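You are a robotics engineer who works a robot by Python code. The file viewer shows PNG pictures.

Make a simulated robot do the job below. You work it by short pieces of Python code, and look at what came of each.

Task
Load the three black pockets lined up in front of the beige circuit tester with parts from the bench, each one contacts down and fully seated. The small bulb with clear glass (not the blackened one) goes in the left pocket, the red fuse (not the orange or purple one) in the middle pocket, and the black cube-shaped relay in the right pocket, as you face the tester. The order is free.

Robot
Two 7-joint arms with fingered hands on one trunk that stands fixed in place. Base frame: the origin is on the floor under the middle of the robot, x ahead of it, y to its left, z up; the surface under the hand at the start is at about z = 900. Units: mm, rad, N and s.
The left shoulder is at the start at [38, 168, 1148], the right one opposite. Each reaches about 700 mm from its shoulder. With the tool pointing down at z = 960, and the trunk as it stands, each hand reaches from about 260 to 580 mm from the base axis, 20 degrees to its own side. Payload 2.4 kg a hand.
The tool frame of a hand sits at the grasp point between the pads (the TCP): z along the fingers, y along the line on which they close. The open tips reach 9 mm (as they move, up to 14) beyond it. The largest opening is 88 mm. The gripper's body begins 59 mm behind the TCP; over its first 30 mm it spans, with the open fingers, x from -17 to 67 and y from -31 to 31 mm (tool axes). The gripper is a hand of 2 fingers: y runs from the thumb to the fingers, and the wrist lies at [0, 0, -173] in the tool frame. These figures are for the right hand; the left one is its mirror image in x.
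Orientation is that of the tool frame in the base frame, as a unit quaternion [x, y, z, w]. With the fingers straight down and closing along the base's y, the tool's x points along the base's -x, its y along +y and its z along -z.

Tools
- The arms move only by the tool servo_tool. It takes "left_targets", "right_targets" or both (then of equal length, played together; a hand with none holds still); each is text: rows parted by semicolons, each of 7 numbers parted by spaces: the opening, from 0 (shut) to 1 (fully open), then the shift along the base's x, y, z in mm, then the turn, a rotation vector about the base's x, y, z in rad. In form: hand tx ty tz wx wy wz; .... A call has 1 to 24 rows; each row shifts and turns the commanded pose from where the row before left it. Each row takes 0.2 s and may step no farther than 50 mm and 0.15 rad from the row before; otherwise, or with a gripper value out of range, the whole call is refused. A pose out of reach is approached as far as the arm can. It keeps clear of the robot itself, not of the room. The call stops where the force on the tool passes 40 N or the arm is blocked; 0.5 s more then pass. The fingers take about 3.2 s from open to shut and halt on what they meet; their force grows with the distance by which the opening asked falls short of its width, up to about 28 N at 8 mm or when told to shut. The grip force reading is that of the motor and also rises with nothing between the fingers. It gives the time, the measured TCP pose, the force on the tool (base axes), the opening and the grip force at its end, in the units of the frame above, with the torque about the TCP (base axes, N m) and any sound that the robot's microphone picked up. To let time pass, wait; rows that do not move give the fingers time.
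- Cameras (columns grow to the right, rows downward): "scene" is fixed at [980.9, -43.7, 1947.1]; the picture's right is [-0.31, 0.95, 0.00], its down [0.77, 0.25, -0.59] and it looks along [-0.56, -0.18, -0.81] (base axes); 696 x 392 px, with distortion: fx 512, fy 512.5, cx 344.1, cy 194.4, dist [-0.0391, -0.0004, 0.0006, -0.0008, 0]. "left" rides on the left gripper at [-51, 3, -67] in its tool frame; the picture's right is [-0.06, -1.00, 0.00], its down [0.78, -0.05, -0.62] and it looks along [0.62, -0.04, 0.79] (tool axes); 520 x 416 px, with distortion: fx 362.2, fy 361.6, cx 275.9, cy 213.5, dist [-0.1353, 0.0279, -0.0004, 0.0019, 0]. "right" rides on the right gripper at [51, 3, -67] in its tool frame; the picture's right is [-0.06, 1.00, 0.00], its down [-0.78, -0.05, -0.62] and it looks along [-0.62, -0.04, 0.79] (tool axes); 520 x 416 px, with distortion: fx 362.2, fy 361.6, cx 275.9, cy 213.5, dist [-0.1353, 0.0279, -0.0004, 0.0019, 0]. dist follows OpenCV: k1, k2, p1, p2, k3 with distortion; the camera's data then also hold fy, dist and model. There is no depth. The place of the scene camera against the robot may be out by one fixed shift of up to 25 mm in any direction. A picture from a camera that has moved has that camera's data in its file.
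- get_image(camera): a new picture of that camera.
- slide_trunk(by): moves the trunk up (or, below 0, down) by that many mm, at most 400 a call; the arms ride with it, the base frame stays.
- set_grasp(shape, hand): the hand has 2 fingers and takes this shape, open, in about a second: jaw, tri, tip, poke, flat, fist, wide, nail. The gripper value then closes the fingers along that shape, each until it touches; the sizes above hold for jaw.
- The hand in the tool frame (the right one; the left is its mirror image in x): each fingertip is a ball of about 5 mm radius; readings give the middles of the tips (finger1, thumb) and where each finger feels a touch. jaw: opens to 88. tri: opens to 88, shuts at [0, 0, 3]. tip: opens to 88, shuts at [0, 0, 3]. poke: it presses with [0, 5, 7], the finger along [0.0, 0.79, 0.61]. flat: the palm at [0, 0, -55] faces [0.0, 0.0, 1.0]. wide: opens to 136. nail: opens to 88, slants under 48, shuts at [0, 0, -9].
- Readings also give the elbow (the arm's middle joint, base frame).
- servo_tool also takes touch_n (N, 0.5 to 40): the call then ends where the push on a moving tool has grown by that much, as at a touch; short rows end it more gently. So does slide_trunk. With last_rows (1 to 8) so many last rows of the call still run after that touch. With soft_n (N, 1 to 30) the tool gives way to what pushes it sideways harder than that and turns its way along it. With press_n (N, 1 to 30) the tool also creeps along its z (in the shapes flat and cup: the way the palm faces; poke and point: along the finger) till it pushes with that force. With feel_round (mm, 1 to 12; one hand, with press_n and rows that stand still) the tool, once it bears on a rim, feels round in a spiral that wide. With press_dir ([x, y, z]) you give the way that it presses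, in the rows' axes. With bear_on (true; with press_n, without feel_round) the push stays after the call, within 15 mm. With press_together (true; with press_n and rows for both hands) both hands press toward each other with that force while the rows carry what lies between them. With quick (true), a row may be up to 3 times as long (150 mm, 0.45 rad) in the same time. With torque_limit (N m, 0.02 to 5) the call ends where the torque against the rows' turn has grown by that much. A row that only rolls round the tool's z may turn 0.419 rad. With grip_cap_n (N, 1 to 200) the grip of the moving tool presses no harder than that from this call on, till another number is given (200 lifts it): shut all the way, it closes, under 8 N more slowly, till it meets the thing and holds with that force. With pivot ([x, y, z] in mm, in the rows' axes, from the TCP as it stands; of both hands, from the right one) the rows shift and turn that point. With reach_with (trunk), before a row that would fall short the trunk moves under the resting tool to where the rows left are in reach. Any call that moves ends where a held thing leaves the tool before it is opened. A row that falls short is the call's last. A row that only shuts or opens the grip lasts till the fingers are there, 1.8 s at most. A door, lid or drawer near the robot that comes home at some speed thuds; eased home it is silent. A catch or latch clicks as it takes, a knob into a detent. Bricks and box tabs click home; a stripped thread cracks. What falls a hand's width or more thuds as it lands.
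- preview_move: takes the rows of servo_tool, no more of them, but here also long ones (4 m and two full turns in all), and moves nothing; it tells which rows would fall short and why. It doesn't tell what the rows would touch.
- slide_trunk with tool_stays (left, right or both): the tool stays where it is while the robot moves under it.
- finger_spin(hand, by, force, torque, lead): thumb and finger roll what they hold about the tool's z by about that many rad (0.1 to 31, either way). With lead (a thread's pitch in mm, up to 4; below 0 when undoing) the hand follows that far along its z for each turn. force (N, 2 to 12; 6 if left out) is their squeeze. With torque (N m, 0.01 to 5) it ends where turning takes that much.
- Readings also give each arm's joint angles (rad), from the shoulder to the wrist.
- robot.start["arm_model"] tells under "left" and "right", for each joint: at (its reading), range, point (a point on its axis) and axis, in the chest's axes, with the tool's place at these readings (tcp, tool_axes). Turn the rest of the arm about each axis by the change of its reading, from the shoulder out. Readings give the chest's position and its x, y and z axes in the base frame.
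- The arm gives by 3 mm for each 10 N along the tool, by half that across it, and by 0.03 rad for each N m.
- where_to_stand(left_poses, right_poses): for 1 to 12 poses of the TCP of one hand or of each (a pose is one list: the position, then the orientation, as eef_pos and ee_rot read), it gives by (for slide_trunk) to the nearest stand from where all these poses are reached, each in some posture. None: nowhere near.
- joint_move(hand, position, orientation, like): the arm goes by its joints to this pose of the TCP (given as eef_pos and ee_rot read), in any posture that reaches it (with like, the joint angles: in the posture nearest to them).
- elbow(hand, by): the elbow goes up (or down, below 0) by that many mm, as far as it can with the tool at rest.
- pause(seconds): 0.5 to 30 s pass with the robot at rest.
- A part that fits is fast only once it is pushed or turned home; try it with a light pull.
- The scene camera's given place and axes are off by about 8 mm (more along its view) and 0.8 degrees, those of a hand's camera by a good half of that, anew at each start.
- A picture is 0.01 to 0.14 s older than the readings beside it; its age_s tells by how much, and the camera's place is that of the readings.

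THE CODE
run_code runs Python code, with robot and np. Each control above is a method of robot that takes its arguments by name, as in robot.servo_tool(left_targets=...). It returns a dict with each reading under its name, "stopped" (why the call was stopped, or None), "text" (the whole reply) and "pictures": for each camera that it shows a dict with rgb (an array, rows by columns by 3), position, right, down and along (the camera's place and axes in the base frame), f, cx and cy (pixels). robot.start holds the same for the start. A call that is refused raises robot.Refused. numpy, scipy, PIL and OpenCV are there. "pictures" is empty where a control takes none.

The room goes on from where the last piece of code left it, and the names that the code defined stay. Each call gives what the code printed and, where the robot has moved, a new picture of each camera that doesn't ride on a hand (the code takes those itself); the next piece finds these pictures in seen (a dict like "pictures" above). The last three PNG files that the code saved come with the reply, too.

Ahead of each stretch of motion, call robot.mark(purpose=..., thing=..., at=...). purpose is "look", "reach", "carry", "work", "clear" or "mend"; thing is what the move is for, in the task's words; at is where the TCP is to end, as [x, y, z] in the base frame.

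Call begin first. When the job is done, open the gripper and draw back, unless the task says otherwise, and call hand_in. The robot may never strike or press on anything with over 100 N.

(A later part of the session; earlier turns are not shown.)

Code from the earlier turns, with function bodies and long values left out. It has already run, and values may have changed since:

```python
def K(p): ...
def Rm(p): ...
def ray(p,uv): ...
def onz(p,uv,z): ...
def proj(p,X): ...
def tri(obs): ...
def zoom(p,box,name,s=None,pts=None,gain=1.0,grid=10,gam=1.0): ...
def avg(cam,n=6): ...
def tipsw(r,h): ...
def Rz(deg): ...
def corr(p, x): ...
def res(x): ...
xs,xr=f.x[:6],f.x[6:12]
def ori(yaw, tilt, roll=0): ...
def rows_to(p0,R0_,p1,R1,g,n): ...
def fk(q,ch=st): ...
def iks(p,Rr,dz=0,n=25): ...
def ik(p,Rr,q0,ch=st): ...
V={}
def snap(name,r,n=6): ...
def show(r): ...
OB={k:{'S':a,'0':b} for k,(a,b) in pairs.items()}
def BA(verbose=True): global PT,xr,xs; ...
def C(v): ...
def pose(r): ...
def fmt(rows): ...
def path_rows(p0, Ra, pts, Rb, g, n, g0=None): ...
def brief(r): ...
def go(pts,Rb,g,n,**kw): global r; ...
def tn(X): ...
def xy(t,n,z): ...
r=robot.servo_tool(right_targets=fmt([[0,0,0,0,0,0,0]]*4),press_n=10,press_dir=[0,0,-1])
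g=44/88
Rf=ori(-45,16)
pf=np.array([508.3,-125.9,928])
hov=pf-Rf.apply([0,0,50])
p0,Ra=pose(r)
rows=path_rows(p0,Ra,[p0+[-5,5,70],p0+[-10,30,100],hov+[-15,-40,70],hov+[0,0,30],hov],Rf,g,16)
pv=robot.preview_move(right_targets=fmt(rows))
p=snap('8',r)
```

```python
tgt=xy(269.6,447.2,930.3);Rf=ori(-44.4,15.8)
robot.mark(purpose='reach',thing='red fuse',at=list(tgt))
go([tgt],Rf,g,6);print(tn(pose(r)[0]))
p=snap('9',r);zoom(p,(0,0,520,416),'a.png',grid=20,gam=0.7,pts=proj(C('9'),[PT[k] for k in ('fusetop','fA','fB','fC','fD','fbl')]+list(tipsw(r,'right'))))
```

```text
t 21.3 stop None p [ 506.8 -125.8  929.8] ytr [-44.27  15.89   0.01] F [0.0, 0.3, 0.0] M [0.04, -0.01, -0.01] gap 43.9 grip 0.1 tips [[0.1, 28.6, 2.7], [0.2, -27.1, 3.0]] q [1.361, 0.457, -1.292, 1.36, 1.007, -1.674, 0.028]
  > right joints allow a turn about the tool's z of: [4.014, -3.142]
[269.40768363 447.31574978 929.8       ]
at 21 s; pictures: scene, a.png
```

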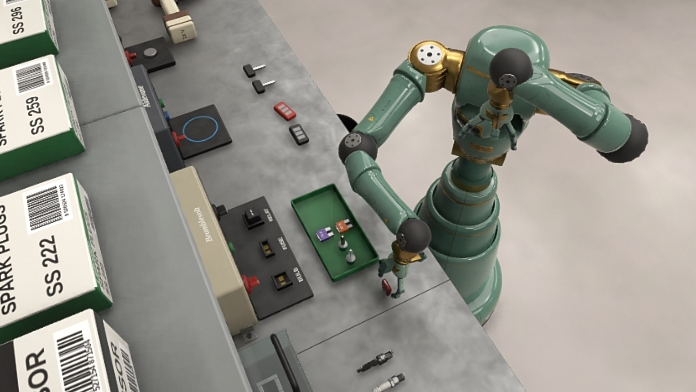

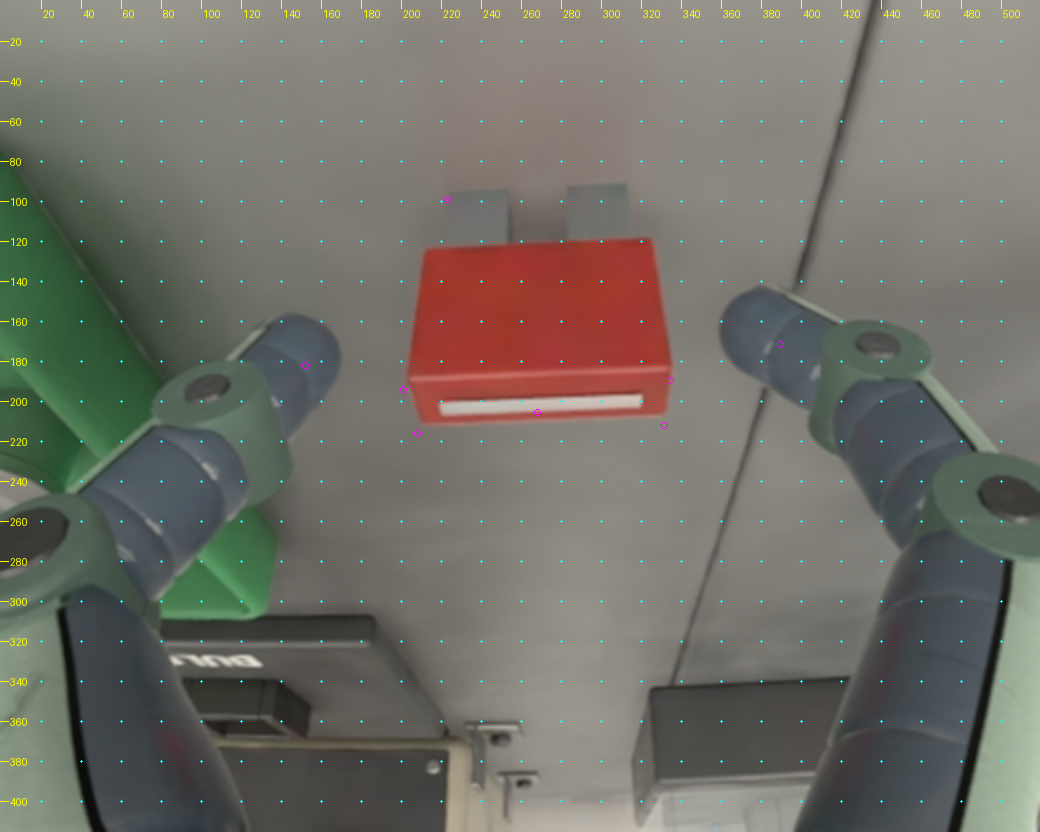

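```python
OB['fusetop']['9']=(270,201.8);OB['fA']['9']=(203,189);OB['fB']['9']=(335.5,183.5);OB['fC']['9']=(332.5,206);OB['fD']['9']=(210,211.5);OB['fbl']['9']=(224,95.5)
OB['screw2']={'8':(220.6,339),'9':(216,383),'0':(225,354)}
OB['fAb']={'8':(221.8,69),'9':(212,123.5)};OB['fBb']={'8':(300,63.3),'9':(325.3,118)}
BA(False)
p0,Ra=pose(r)
for k in ('fusetop','fA','fB','fC','fD','fbl','fAb','fBb','screw2'):print(k,tn(PT[k]).round(1),{v:(proj(C(v),PT[k])[0]-uv).round(1).tolist() for v,uv in OB[k].items()})
print(V['8']['d'],V['9']['d']);print([tn(x).round(1) for x in tipsw(r,'right')],proj(C('9'),tipsw(r,'right')))
```

```text
xs [-4.9005 11.0737 -5.1102 -0.009  -0.0182 -0.    ] 
xr [ 2.9586  6.0896  2.711  -0.0068  0.0023 -0.0022] [0.7487 0.9622 1.0422 0.0018 0.0018 0.0016] cost 56.66349858244287
fusetop [269.9 448.5 935. ] {'S': [0.1, -0.3], '0': [0.0, 0.3], '8': [0.1, 0.2], '9': [-0.1, -0.2]}
fA [255.8 444.6 933.9] {'0': [-0.2, 0.2], '8': [0.1, -0.1], '9': [-0.1, 0.1]}
fB [284.  444.3 934. ] {'0': [-0.5, 0.5], '8': [-0.0, -0.4], '9': [-0.0, 0.1]}
fC [284.  452.5 933.9] {'0': [-0.1, -1.0], '8': [0.0, -0.1], '9': [0.1, 0.2]}
fD [255.8 452.5 934.1] {'0': [-0.1, 0.2], '8': [0.2, -0.1], '9': [-0.1, 0.0]}
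fbl [257.7 445.3 900.3] {'0': [0.1, -0.3], '8': [-0.2, 0.0], '9': [0.2, 0.1]}
fAb [255.6 444.8 912.4] {'8': [0.0, 0.0], '9': [-0.0, -0.0]}
fBb [283.9 444.2 913. ] {'8': [-0.1, 0.1], '9': [0.1, -0.0]}
screw2 [205.5 725.6 924.9] {'8': [0.1, 0.3], '9': [0.1, 0.1], '0': [-0.0, -0.7]}
[ 0.20829265 -0.26140405 -0.18666335 -0.00036885  0.00021264 -0.00062285] [-0.10850623  0.47370402 -0.05479726 -0.00101454  0.00001849  0.00015808]
[array([298. , 447.6, 927.2]), array([242.3, 448.3, 926.9])] [[391.553079   168.04456515]
 [153.93534482 178.50967354]]
at 21 s; pictures: none, as the robot has not moved
```

```python
r=robot.servo_tool(right_targets='0 0 0 0 0 0 0',grip_cap_n=12);brief(r);rg_f=r
p=snap('10',r);zoom(p,(0,0,520,416),'a.png',grid=20,gam=0.7,pts=proj(C('9'),[PT[k] for k in ('fusetop','fA','fB','fC','fD','fbl')]))
```

```text
t 22.8 stop None p [ 506.7 -125.4  929.9] ytr [-44.27  15.89   0.01] F [0.5, -0.7, 0.7] M [0.04, -0.03, 0.0] gap 25.6 grip 11.8 tips [[-0.5, 16.8, 2.6], [0.4, -17.2, 2.1]] q [1.361, 0.457, -1.29, 1.36, 1.009, -1.674, 0.028]
  > left_mean force: [-0.12, -0.1, 0.07]
  > right_mean force: [-0.06, -0.14, -0.31]
  > right_touch: [[0.2, 14.6, 3.4], [-0.1, -14.3, 1.3]]
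  > right joints allow a turn about the tool's z of: [4.014, -3.142]
at 23 s; pictures: scene, a.png
```

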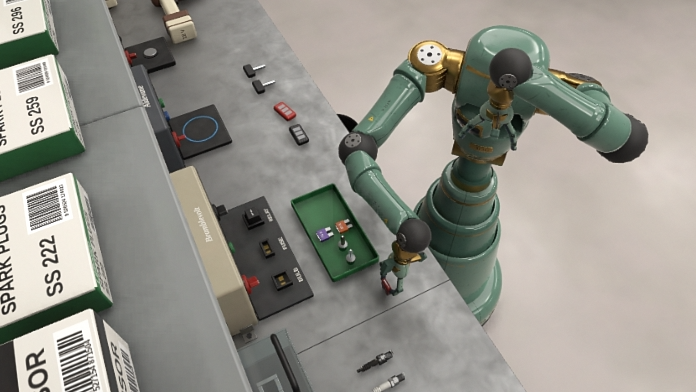

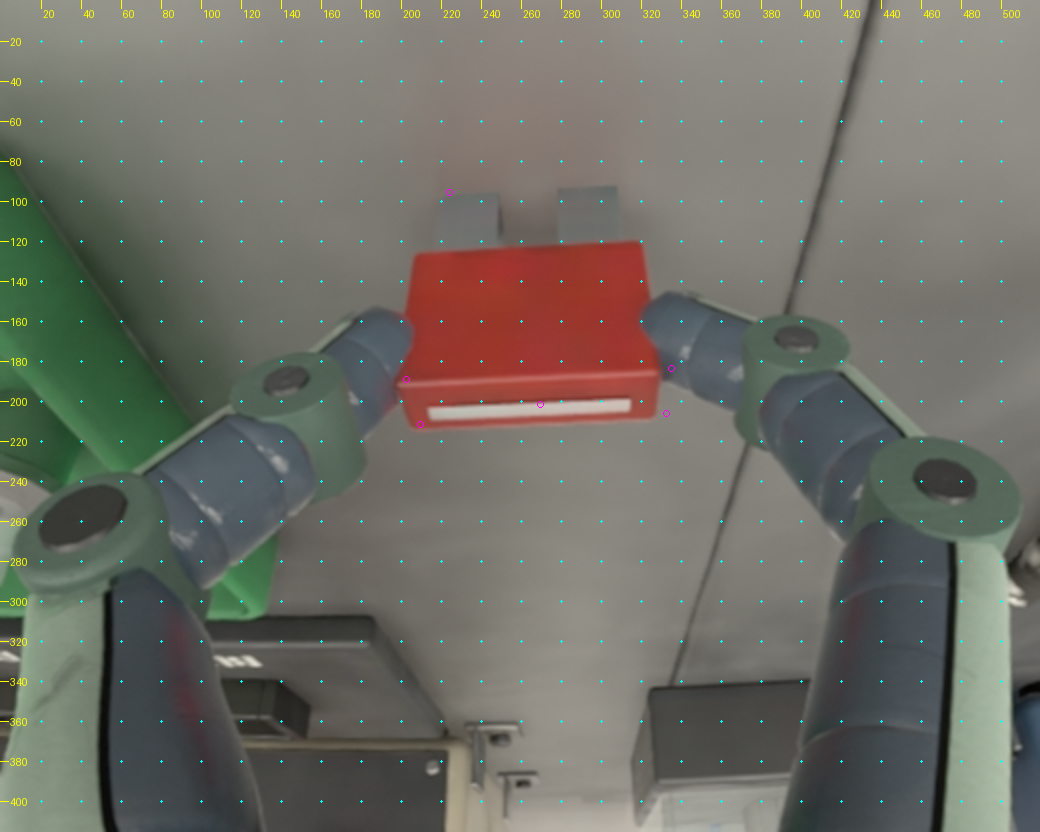

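```python
p0,Ra=pose(r);tgt=xy(61.1,644.6,964);Rf=ori(-44.8,15.9)
cp=[p0+[0,0,90],p0+[5,-30,110],tgt+[0,40,65],tgt+[0,0,35],tgt]
rows=path_rows(p0,Ra,cp,Rf,0,16)
print(np.round([tn(x) for x in np.cumsum(np.array(rows)[:,1:4],0)+p0]))
pv=robot.preview_move(right_targets=fmt(rows));print(pv['text'])
if 'every row is in reach' in pv['text']:
    robot.mark(purpose='carry',thing='red fuse',at=list(xy(61.1,644.6,941)))
    go(cp,Rf,0,16);print(tn(pose(r)[0]))
    p=snap('11',r);zoom(p,(0,0,520,416),'a.png',grid=20,gam=0.6,pts=proj(C('11'),[PT[k] for k in ('fpAb','fpBb','rpB')]))
    zoom(p,(165,20,355,225),'b.png',gam=0.6)
```

```text
[[ 269.  447.  943.]
 [ 268.  449.  960.]
 [ 264.  453.  977.]
 [ 256.  461.  993.]
 [ 243.  475. 1007.]
 [ 223.  494. 1016.]
 [ 197.  518. 1020.]
 [ 169.  545. 1021.]
 [ 140.  572. 1018.]
 [ 113.  596. 1012.]
 [  92.  616. 1004.]
 [  77.  630.  995.]
 [  68.  638.  986.]
 [  63.  643.  977.]
 [  61.  644.  969.]
 [  61.  645.  964.]]
every row is in reach
right fingertips at the last pose, as now bent (base frame): [[511.0, -403.0, 961.0], [487.0, -427.0, 962.0]]
t 26.5 stop None p [ 498.3 -413.7  964.6] ytr [-44.75  15.78   0.03] F [0.1, -0.2, 0.8] M [-0.02, 0.01, 0.0] gap 25.5 grip 11.9 tips [[-0.5, 16.8, 2.6], [0.4, -17.2, 2.1]] q [1.398, 0.969, -1.189, 1.1, 1.154, -1.485, -0.698]
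  > right_touch: [[0.4, 14.8, 3.0], [-0.3, -14.0, 1.9]]
  > right joints allow a turn about the tool's z of: [3.84, -2.269]
[ 59.82123369 644.88138444 964.6       ]
at 26 s; pictures: scene, a.png, b.png
```

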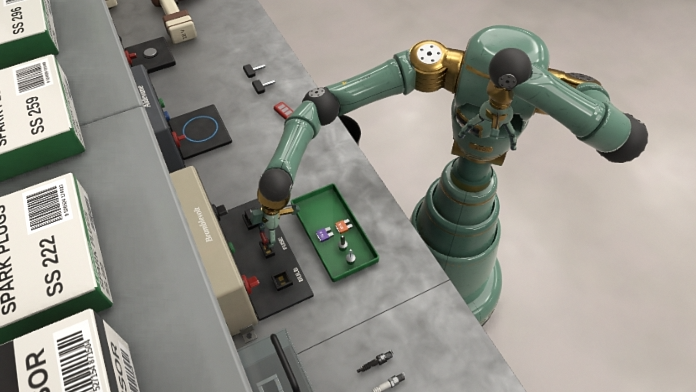

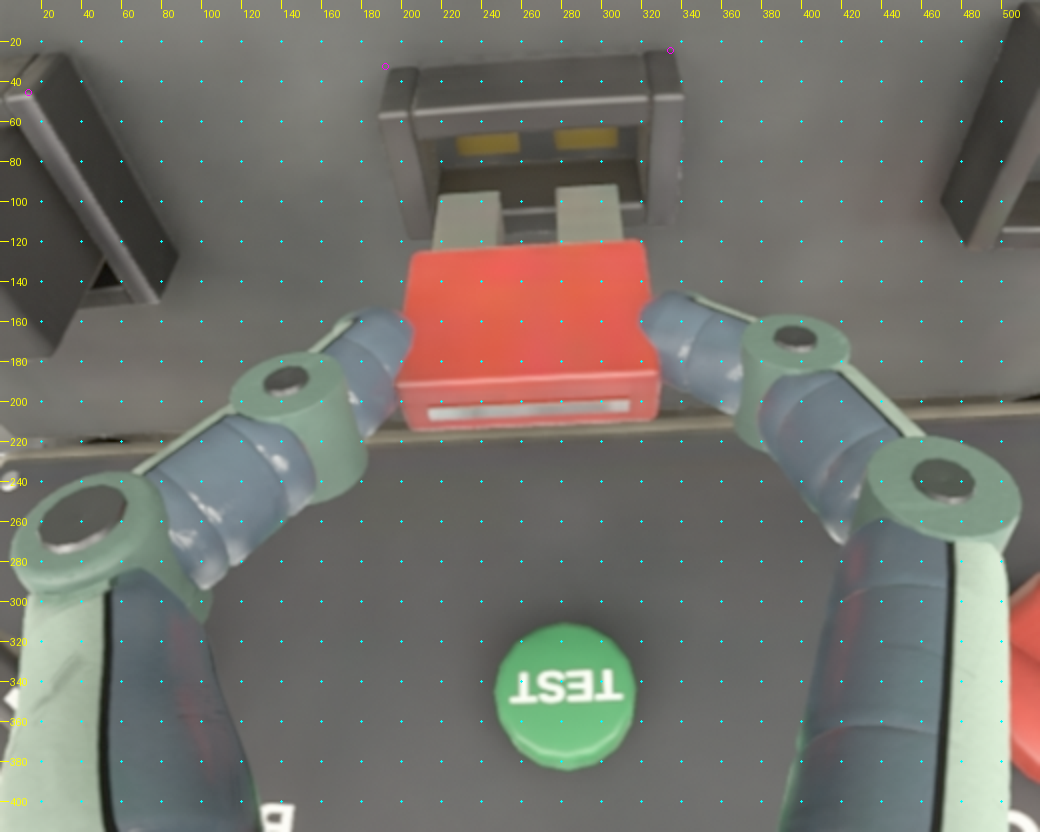

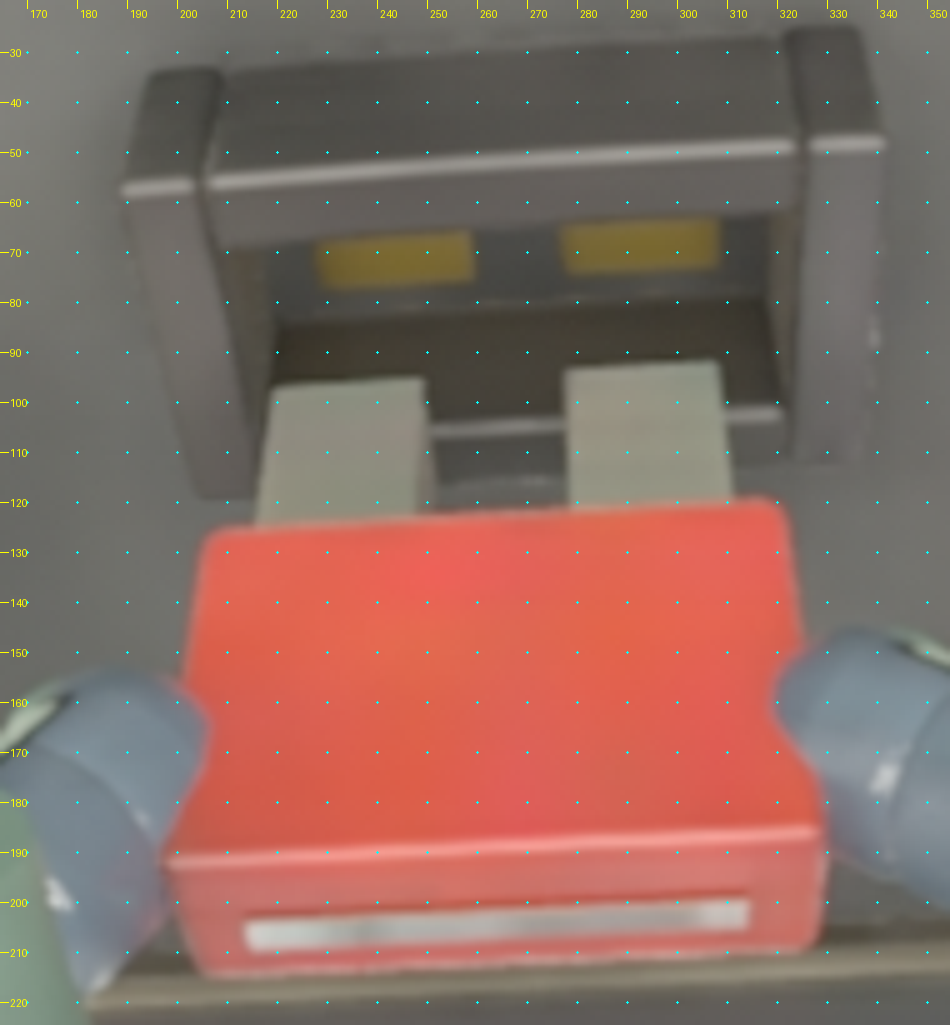

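```python
OB['fpAb']['11']=(194.3,33.8);OB['fpBb']['11']=(336.5,24.7);OB['rpB']['11']=(15,46.5)
OB['fpA']={'3':(295.5,336),'5':(497.3,55.3),'11':(188.3,57.7),'1':(328.5,254.3)};OB['fpB']={'3':(381,331.8),'11':(342,48),'1':(386,251.5)}
BA(False)
c=C('11');zr=(PT['fpA'][2]+PT['fpB'][2])/2;print(tn(PT['fpA']),tn(PT['fpB']))
pin=np.array([tn(onz(c,uv,zr)) for uv in [(208,69.5),(324.5,61.5),(322,102.3),(215.5,107.5)]]);print(pin.round(1),pin.mean(0))
dz=pose(r)[0][2]-929.9
ft=np.array([tn(onz(c,uv,934+dz)) for uv in [(197,192),(329.5,185.7),(328,209.5),(204,215)]]);print(ft.round(1),ft.mean(0))
fb=np.array([tn(onz(c,uv,900.3+dz)) for uv in [(219,96.5),(308.5,91.5)]]);print(fb.round(1),fb.mean(0)+[0,3.2,0])
d=pin.mean(0)-(ft.mean(0)+fb.mean(0)+[0,3.2,0])/2;print(d)
assert np.abs(d[:2]).max()<3
dx=xy(d[0],d[1],0)
rows=[[0,*(dx*0.6+[0,0,-2]),0,0,0],[0,*(dx*0.4+[0,0,-3]),0,0,0]]+[[0,0,0,-3,0,0,0]]*5+[[0,0,0,-1.2,0,0,0]]*7
r=robot.servo_tool(right_targets=fmt(rows),touch_n=4);brief(r);print(tn(pose(r)[0]))
p=snap('12',r);zoom(p,(0,0,520,416),'a.png',grid=20,gam=0.6)
```

```text
xs [-4.5547 11.1877 -5.052  -0.0089 -0.0184 -0.0004] 
xr [ 2.9786  6.0833  2.6    -0.0071  0.0028 -0.0025] [0.7422 0.9422 1.0389 0.0017 0.0018 0.0015] cost 60.01640245536956
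[ 39.12345944 635.44246505 926.16281135] [ 81.28210677 635.3476111  926.10157332]
[[ 43.9 639.6 926.1]
 [ 76.7 639.3 926.1]
 [ 76.7 653.3 926.1]
 [ 43.7 653.1 926.1]] [ 60.25094222 646.34826566 926.13219233]
[[ 45.4 642.5 968.7]
 [ 73.8 642.4 968.7]
 [ 74.  650.9 968.7]
 [ 45.1 651.  968.7]] [ 59.58304405 646.69424154 968.7       ]
[[ 47.3 642.7 935. ]
 [ 71.7 642.8 935. ]] [ 59.52141277 645.94784718 935.        ]
[  0.6987138    0.0272213  -25.71780767]
t 29.4 stop stopped in row 12 (right hand): the force on the tool changed by as much as was asked; the commanded pose now lies on the row's line, as far along as the tool got p [ 499.3 -414.4  941. ] ytr [-44.75  15.78   0.03] F [-0.2, 0.4, 2.3] M [0.0, -0.04, 0.01] gap 25.7 grip 12.3 tips [[-0.5, 16.8, 2.6], [0.4, -17.2, 2.1]] q [1.349, 0.953, -1.19, 1.073, 1.145, -1.428, -0.696]
  > right_touch: [[0.1, 15.2, 2.7], [0.1, -14.5, 1.8]]
  > right joints allow a turn about the tool's z of: [3.84, -2.269]
  > stopped in row 12 (right hand): the force on the tool changed by as much as was asked; the commanded pose now lies on the row's line, as far along as the tool got
[ 60.03336572 646.08346597 941.        ]
at 29 s; pictures: scene, a.png
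```

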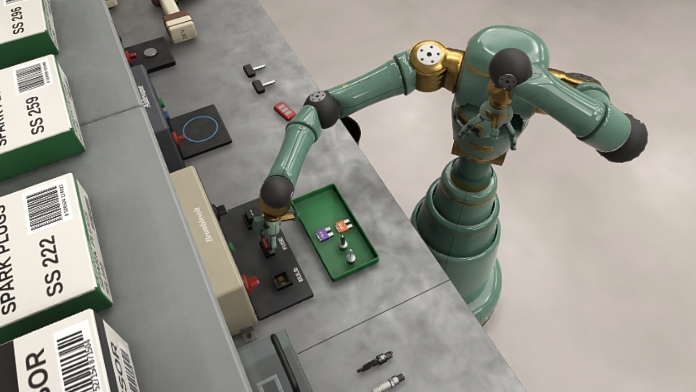

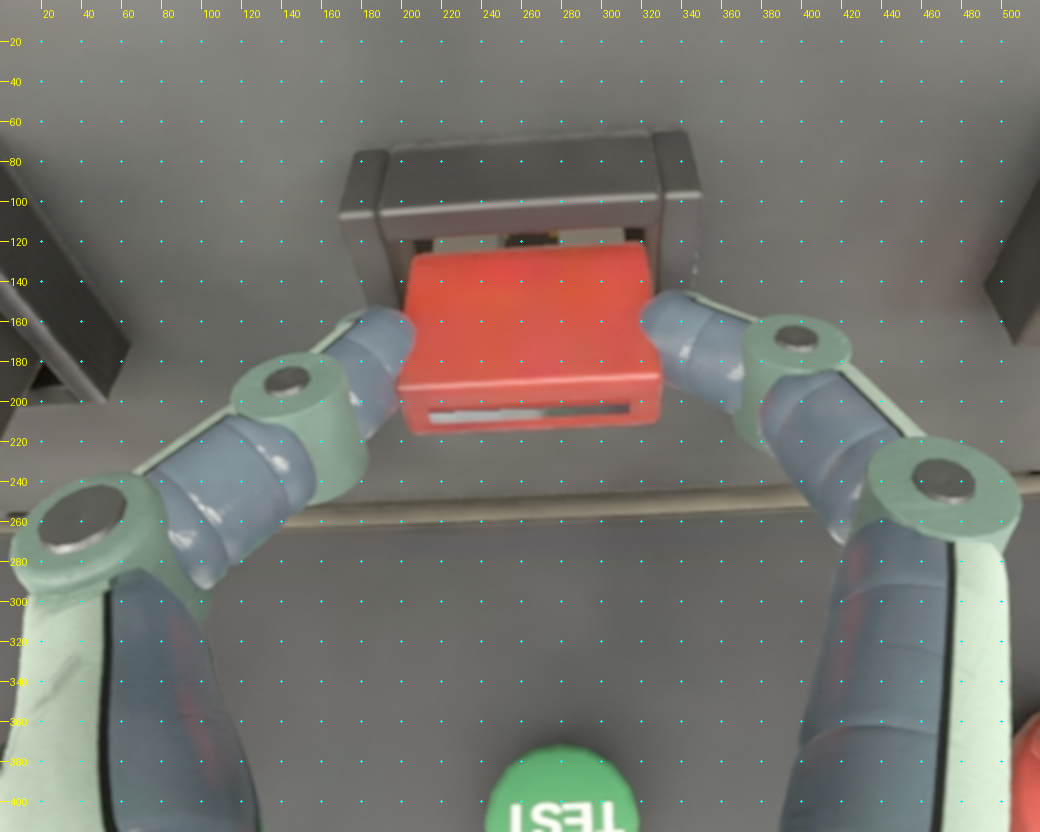

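```python
g=40/88
robot.mark(purpose='clear',thing='red fuse',at=list(pose(r)[0]+[0,0,1]))
r=robot.servo_tool(right_targets=fmt([[g,0,0,0.7,0,0,0],[g,0,0,0.3,0,0,0],[g,0,0,0,0,0,0]]));brief(r)
p=snap('13',r);zoom(p,(0,0,520,416),'a.png',grid=20,gam=0.6)
def ontool(v,uv,x):
    o,d=ray(corr(V[v],xr),uv);Ri=V[v]['rot'].inv();o=Ri.apply(o-V[v]['tcp']);d=Ri.apply(d);return (o+d*(x-o[0])/d[0]).round(1)
for v,l in {'10':[(143,189),(398,168),(42,257),(472,238),(115,200),(6,280)],'9':[(103,193),(438,171),(505,248),(77,205)]}.items():
    print(v,[ontool(v,uv,6).tolist() for uv in l])
S4=avg('scene');zoom(S4,(230,180,400,305),'b.png',gam=0.8,pts=proj(C('S'),[PT['bulbtip'],PT['bulbflange'],PT['darktip']]))
print(tn(PT['bulbtip']),tn(PT['bulbflange']),tn(PT['darktip']))
qn=np.array(r['right_joint angles'])
for y,t in((-45,22),(-45,25),(-30,22),(-20,22)):
    print(y,t,ik(xy(150.5,645,950),ori(y,t),qn,r).round(2),ik(xy(150.5,645,985),ori(y,t),qn,r).round(2))
```

```text
t 30.8 stop None p [ 499.4 -413.6  941.6] ytr [-44.75  15.78   0.03] F [-0.2, -0.4, 0.3] M [-0.01, -0.01, 0.01] gap 40.0 grip 0.1 tips [[-0.1, 25.5, 2.8], [0.0, -25.2, 3.0]] q [1.351, 0.955, -1.189, 1.075, 1.145, -1.431, -0.695]
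  > right joints allow a turn about the tool's z of: [3.84, -2.269]
10 [[6.0, -24.3, -9.2], [6.0, 27.1, -5.9], [6.0, -37.0, -27.9], [6.0, 33.5, -27.3], [6.0, -29.2, -12.5], [6.0, -41.0, -33.1]]
9 [[6.0, -32.8, -9.6], [6.0, 34.9, -7.4], [6.0, 37.9, -29.8], [6.0, -37.0, -13.4]]
[170.26736179 486.36713723 956.81444255] [169.7504678  485.60478687 921.80023656] [129.98915786 486.15836691 955.06531946]
-45 22 [ 1.44  0.67 -1.25  0.84  1.01 -1.38 -0.61] [ 1.51  0.67 -1.24  0.86  1.02 -1.45 -0.63]
-45 25 [ 1.42  0.7  -1.26  0.92  0.96 -1.36 -0.55] [ 1.49  0.7  -1.25  0.94  0.98 -1.44 -0.57]
-30 22 [ 1.42  0.73 -1.23  0.91  1.08 -1.31 -0.87] [ 1.48  0.74 -1.22  0.93  1.09 -1.39 -0.88]
-20 22 [ 1.4   0.76 -1.21  0.93  1.13 -1.28 -1.07] [ 1.47  0.76 -1.2   0.94  1.14 -1.36 -1.07]
at 31 s; pictures: scene, a.png, b.png
```

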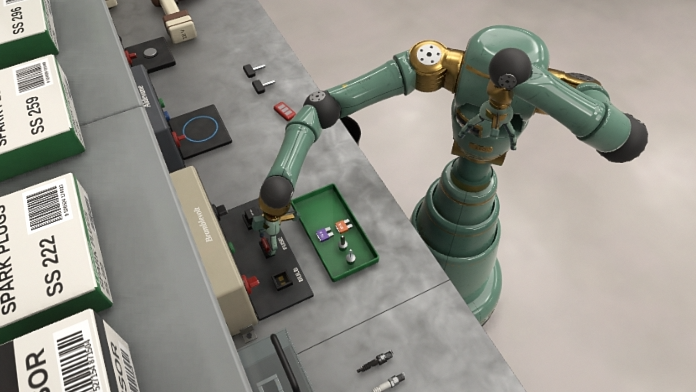

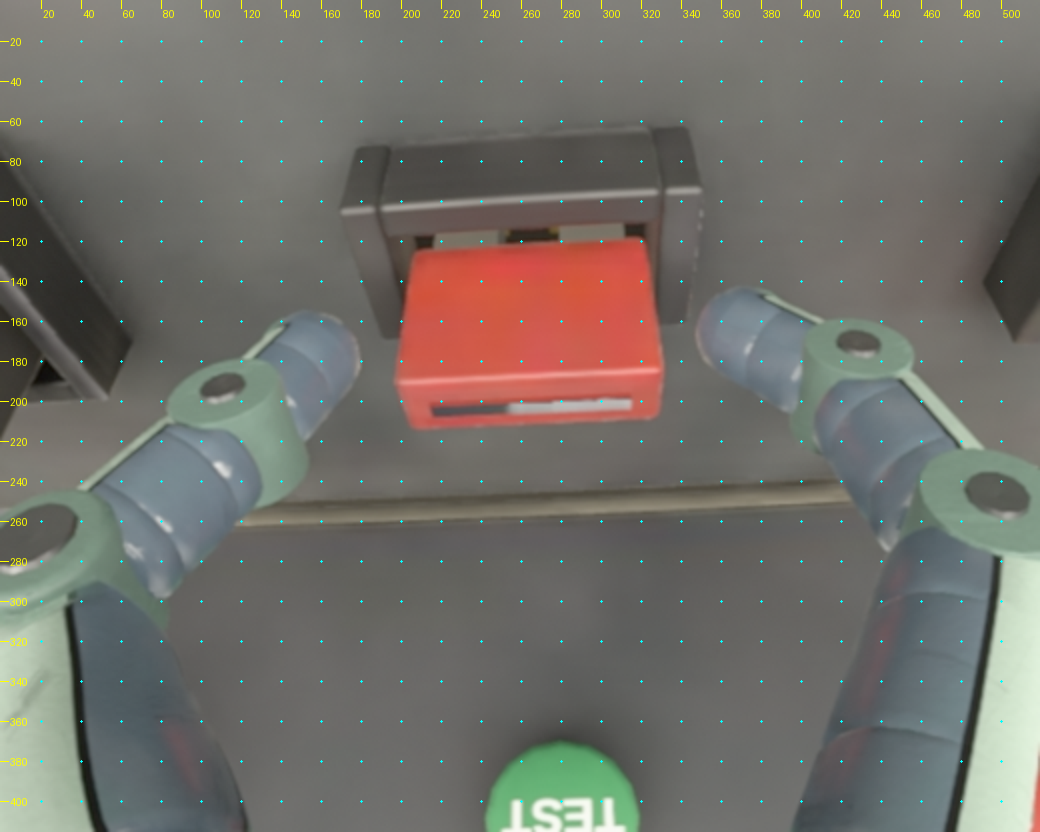

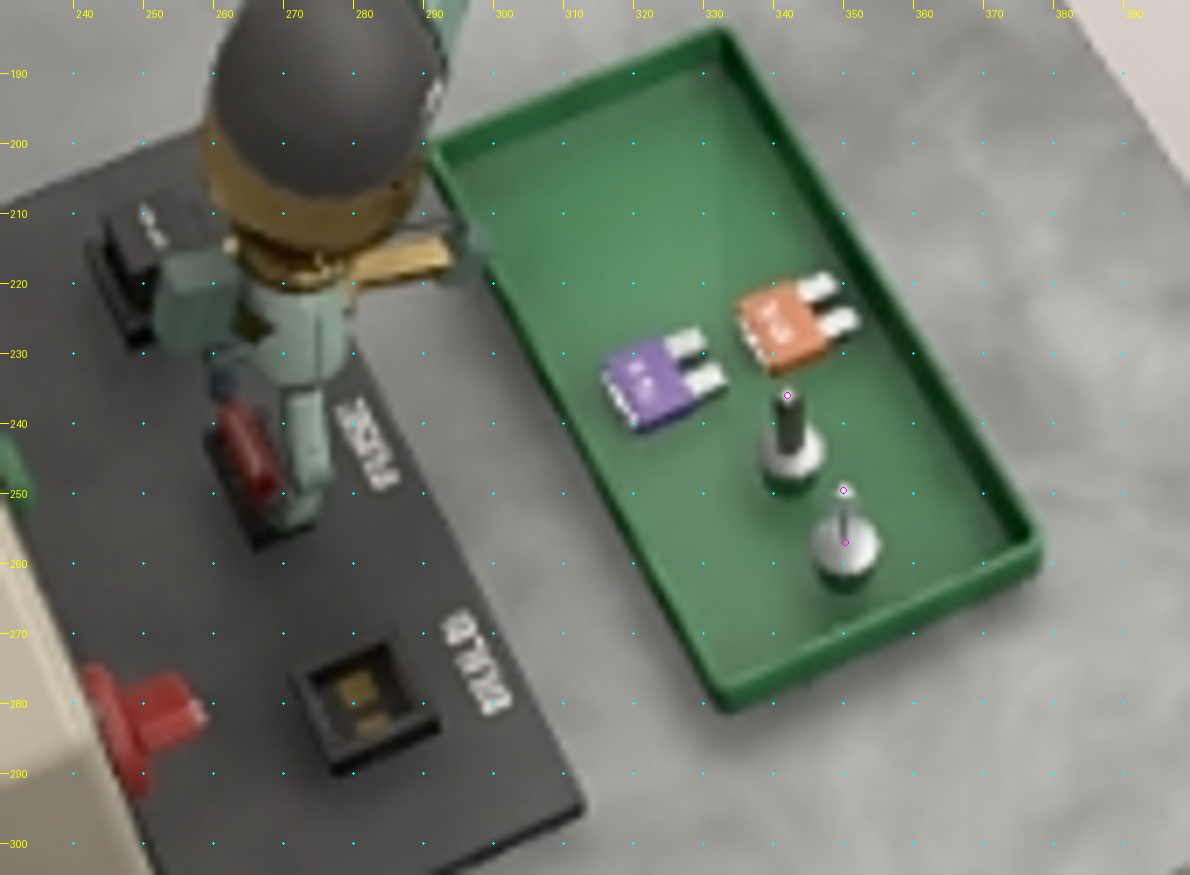

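```python
Rb=ori(-52,22);pb=xy(170,486,938)-Rb.apply([0,0,3]);hov=pb-Rb.apply([0,0,38])
p0,Ra=pose(r);cp=[p0+[-3,3,55],p0+[-8,25,70],hov+[0,-5,35],hov]
rows=path_rows(p0,Ra,cp,Rb,23/88,13)
for i in range(3):rows[i][0]=g
print(np.round([tn(x) for x in np.cumsum(np.array(rows)[:,1:4],0)+p0]))
pv=robot.preview_move(right_targets=fmt(rows));print(pv['text'])
if 'every row is in reach' in pv['text']:
    robot.mark(purpose='reach',thing='small bulb with clear glass',at=list(pb))
    r=robot.servo_tool(right_targets=fmt(rows));brief(r);g=23/88;print(tn(pose(r)[0]),tn(hov))
    p=snap('14',r);zoom(p,(0,0,520,416),'a.png',grid=20,gam=0.7,pts=proj(C('14'),[PT[k] for k in ('bulbtip','bulbflange','darktip','BULB','bpA','bpB')]))
    zoom(p,(200,50,330,190),'b.png',gam=0.7)
```

```text
[[  61.  645.  950.]
 [  62.  643.  961.]
 [  64.  638.  973.]
 [  69.  629.  984.]
 [  78.  615.  993.]
 [  91.  594.  999.]
 [ 107.  569. 1002.]
 [ 125.  541. 1002.]
 [ 142.  515. 1000.]
 [ 156.  494.  994.]
 [ 166.  480.  988.]
 [ 170.  473.  981.]
 [ 172.  471.  976.]]
every row is in reach
right fingertips at the last pose, as now bent (base frame): [[474.0, -197.0, 974.0], [435.0, -228.0, 974.0]]
t 33.7 stop None p [ 453.  -209.6  976.2] ytr [-51.96  22.13  -0.12] F [-0.1, -0.6, 0.2] M [-0.01, -0.03, -0.02] gap 21.9 grip 0.1 tips [[-0.4, 16.5, 3.6], [0.0, -16.7, 3.5]] q [1.368, 0.789, -1.23, 1.773, 1.021, -1.838, 0.19]
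  > right joints allow a turn about the tool's z of: [2.967, -3.316]
[172.10979054 468.52895321 976.2       ] [171.87177544 470.75561236 976.01453804]
at 34 s; pictures: scene, a.png, b.png
```

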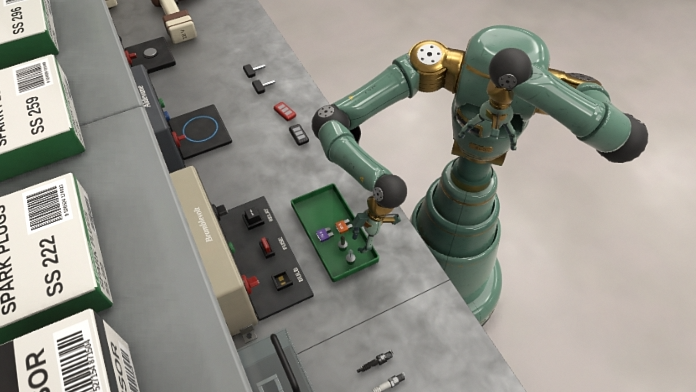

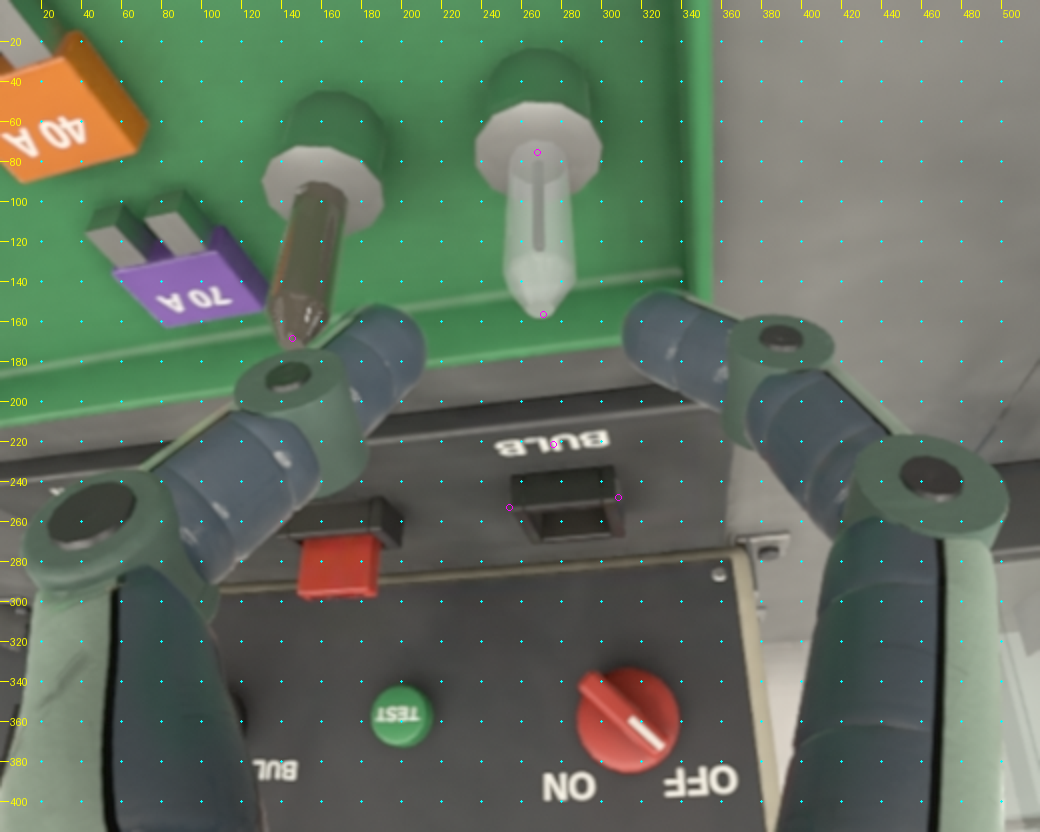

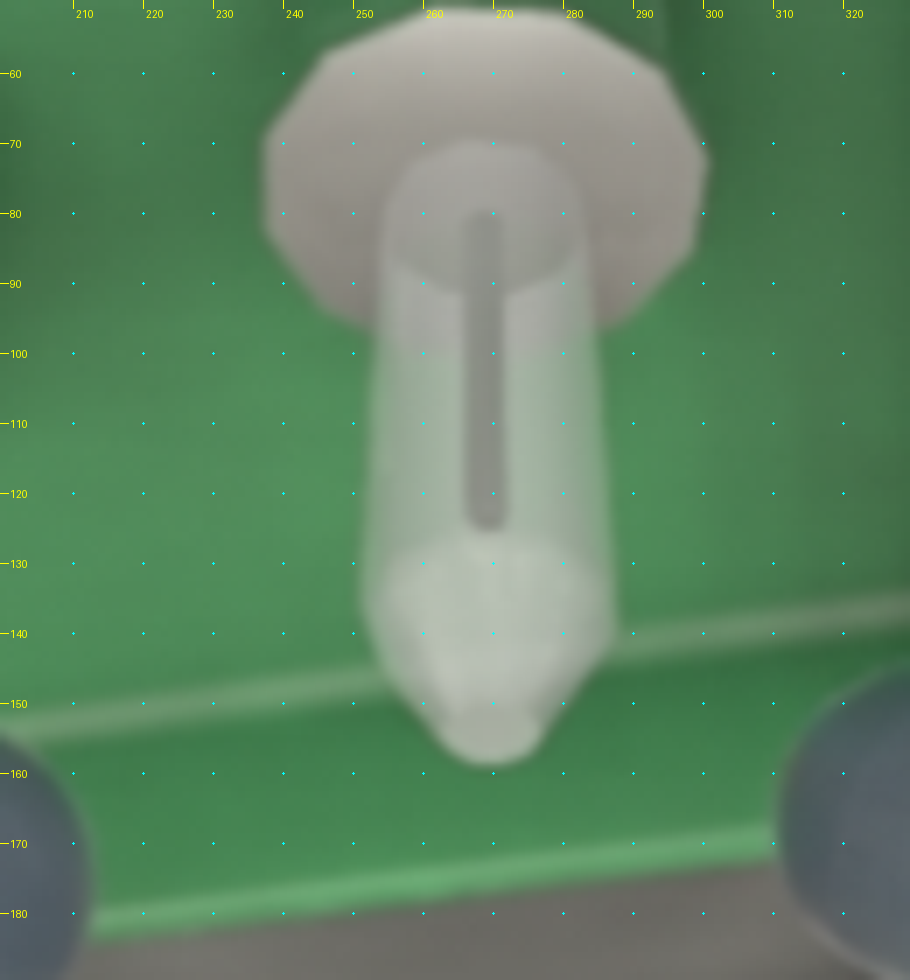

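```python
OB['bulbflange']['14']=(268.6,75.8);OB['bulbtip']['14']=(269.5,154.2);OB['bulbtip']['8']=(28.5,240);OB['bulbtip']['0']=(334.6,276.7);OB['BULB']['14']=(275.7,221);OB['screw2']['14']=(359,286.7);OB['darktip']['14']=(145,170)
OB['filtop']={'8':(38,216),'14':(269,123.5)};OB['filbot']={'8':(52.5,181.7),'14':(268.5,81)}
BA(False)
for k in ('bulbflange','bulbtip','filtop','filbot','darktip'):print(k,tn(PT[k]).round(1),{v:(proj(C(v),PT[k])[0]-uv).round(1).tolist() for v,uv in OB[k].items()})
c=C('14');zf=PT['bulbflange'][2];print('flange',np.linalg.norm(onz(c,(237,76),zf)-onz(c,(300.5,74),zf)),'glass',np.linalg.norm(onz(c,(251,137),951)-onz(c,(288,137),951)))
bc=np.mean([PT[k] for k in ('bulbflange','bulbtip','filtop','filbot')],0);bc[2]=938
pb=bc-Rb.apply([0,0,3]);assert np.linalg.norm(tn(bc)-[170,486,938])<2.5
robot.mark(purpose='reach',thing='small bulb with clear glass',at=list(pb))
go([pb-xy(0,0.5,0)],Rb,g,6);print(tn(pose(r)[0]),tn(pb))
p=snap('15',r);zoom(p,(0,0,520,416),'a.png',grid=20,gam=0.7,pts=proj(C('15'),[PT[k] for k in ('bulbtip','bulbflange','darktip','BULB','filtop','filbot')]+list(tipsw(r,'right'))))
zoom(p,(190,40,340,260),'b.png',gam=0.7)
```

```text
xs [-4.2544 11.2963 -4.6642 -0.0087 -0.0186 -0.0002] 
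xr [ 2.807   6.1622  2.3913 -0.0072  0.0032 -0.002 ] [0.7268 0.9072 0.9674 0.0016 0.0017 0.0015] cost 61.47524652346333
bulbflange [169.8 485.4 922.2] {'S': [0.0, -0.2], '0': [0.1, 0.4], '8': [0.2, 0.1], '14': [-0.2, -0.1]}
bulbtip [169.7 486.4 955.9] {'S': [-0.3, 0.2], '0': [-0.1, -0.2], '8': [-0.2, 0.2], '14': [0.1, -0.1]}
filtop [169.7 486.3 943.8] {'8': [0.0, 0.1], '14': [-0.0, -0.1]}
filbot [169.8 485.8 924.5] {'8': [-0.1, -0.2], '14': [0.1, 0.1]}
darktip [129.7 486.  955.7] {'S': [-0.1, -0.2], '0': [-0.0, 0.2], '14': [0.0, -0.1]}
flange 21.819433352196913 glass 11.013097882886136
t 35.3 stop None p [ 462.9 -225.1  940.7] ytr [-51.93  22.07  -0.29] F [0.4, 0.2, -0.6] M [-0.04, 0.02, 0.01] gap 21.9 grip 0.1 tips [[-0.4, 16.5, 3.6], [0.0, -16.7, 3.5]] q [1.302, 0.799, -1.258, 1.703, 0.96, -1.731, 0.147]
  > right joints allow a turn about the tool's z of: [3.142, -3.316]
[168.14999257 486.48946546 940.7       ] [169.90914444 484.86382323 940.78155156]
at 35 s; pictures: scene, a.png, b.png
```

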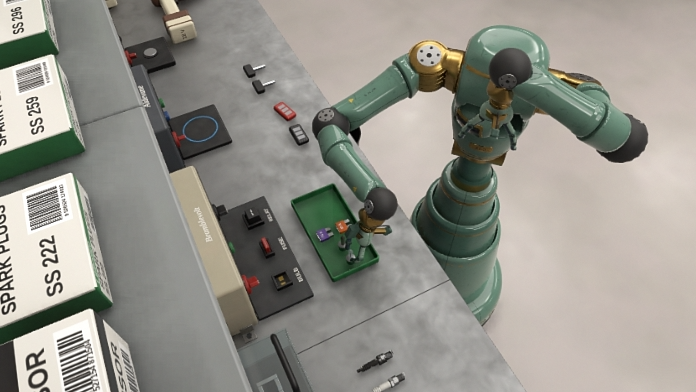

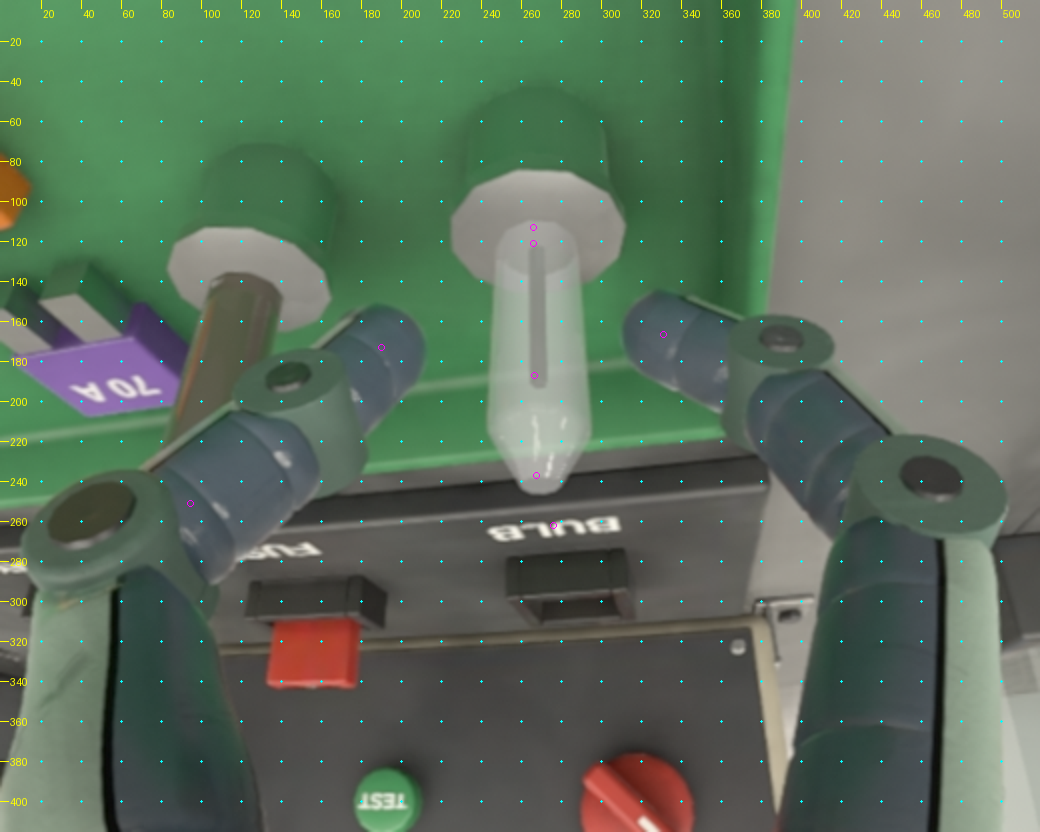

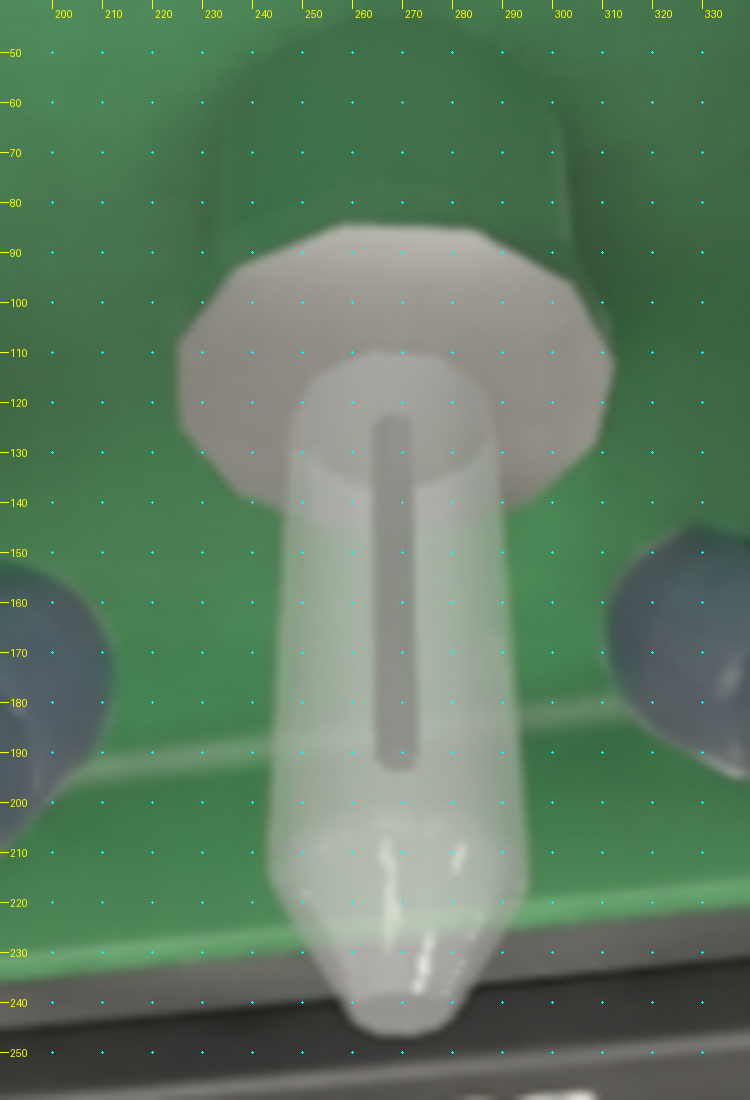

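```python
OB['bulbflange']['15']=(268,116.5);OB['bulbtip']['15']=(269.7,242.5);OB['filtop']['15']=(268.9,191.7);OB['filbot']['15']=(268,124);OB['BULB']['15']=(276.5,263.7);OB['screw2']['15']=(368.5,322.8)
BA(False)
p0,Ra=pose(r);c0=corr(V['15'],xr);c1=C('15')
def rel(X): return c0['position']+Rm(c0).T@(Rm(c1)@(X-c1['position']))
for k in ('bulbflange','bulbtip','filtop','filbot'):print(k,tn(PT[k]).round(1),tn(rel(PT[k])).round(1),{v:(proj(C(v),PT[k])[0]-uv).round(1).tolist() for v,uv in OB[k].items()})
print(tn(p0+Ra.apply([0,0,3])),V['15']['d'])
c0=corr(V['9'],xr);c1=C('9');print('fuse check',tn(np.mean([rel(PT[k]) for k in ('fA','fB','fC','fD')],0)),tn(V['9']['tcp']+V['9']['rot'].apply([0,0,3])))
```

```text
xs [-4.3396 11.4203 -4.4583 -0.0085 -0.0184 -0.0003] 
xr [ 2.8389  6.134   2.1665 -0.0076  0.0034 -0.0018] [0.7261 0.9058 0.9563 0.0016 0.0016 0.0015] cost 65.88349048100105
bulbflange [170.1 485.3 922.6] [170.3 485.6 923.2] {'S': [0.1, -0.2], '0': [0.2, 0.5], '8': [0.3, 0.1], '14': [-0.2, -0.1], '15': [-0.1, -0.0]}
bulbtip [170.  486.1 956.4] [170.2 486.4 957. ] {'S': [-0.3, 0.2], '0': [0.0, -0.0], '8': [-0.3, 0.4], '14': [0.2, 0.1], '15': [-0.0, -0.3]}
filtop [170.  486.  944.3] [170.2 486.3 944.9] {'8': [-0.1, 0.3], '14': [0.1, 0.1], '15': [-0.1, -0.2]}
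filbot [170.  485.6 924.8] [170.3 485.9 925.4] {'8': [-0.0, -0.3], '14': [0.0, -0.1], '15': [0.0, 0.2]}
[167.9991278  487.60683257 937.91994055] [-0.26203372 -0.63773183  0.07542373  0.00009912 -0.00037795  0.00008872]
fuse check [270.01034954 447.61197162 934.07572357] [269.41852054 448.13704467 926.91463048]
at 35 s; pictures: none, as the robot has not moved
```

```python
dx=xy(1.7,-0.7,0)
r=robot.servo_tool(right_targets=fmt([[g,*dx,0,0,0],[0,0,0,0,0,0,0]]),grip_cap_n=7);brief(r);print(tn(pose(r)[0]));rg_b=r
p=snap('16',r);zoom(p,(0,0,520,416),'a.png',grid=20,gam=0.7,pts=proj(C('16'),[PT[k] for k in ('bulbtip','bulbflange','darktip','BULB','filtop','filbot')]+list(tipsw(r,'right'))))
zoom(p,(190,30,340,260),'b.png',gam=0.7)
```

```text
t 36.7 stop None p [ 464.  -222.3  940.7] ytr [-52.04  22.17  -0.21] F [-0.7, -0.5, 0.3] M [0.04, -0.01, -0.01] gap 7.3 grip 7.1 tips [[0.5, 7.7, 2.5], [-0.7, -7.7, 3.3]] q [1.304, 0.792, -1.258, 1.702, 0.958, -1.733, 0.15]
  > right_touch: [[-0.1, 5.0, 4.0], [0.4, -5.4, 2.3]]
  > right joints allow a turn about the tool's z of: [3.142, -3.316]
[170.90770901 485.28738393 940.7       ]
at 37 s; pictures: scene, a.png, b.png
```

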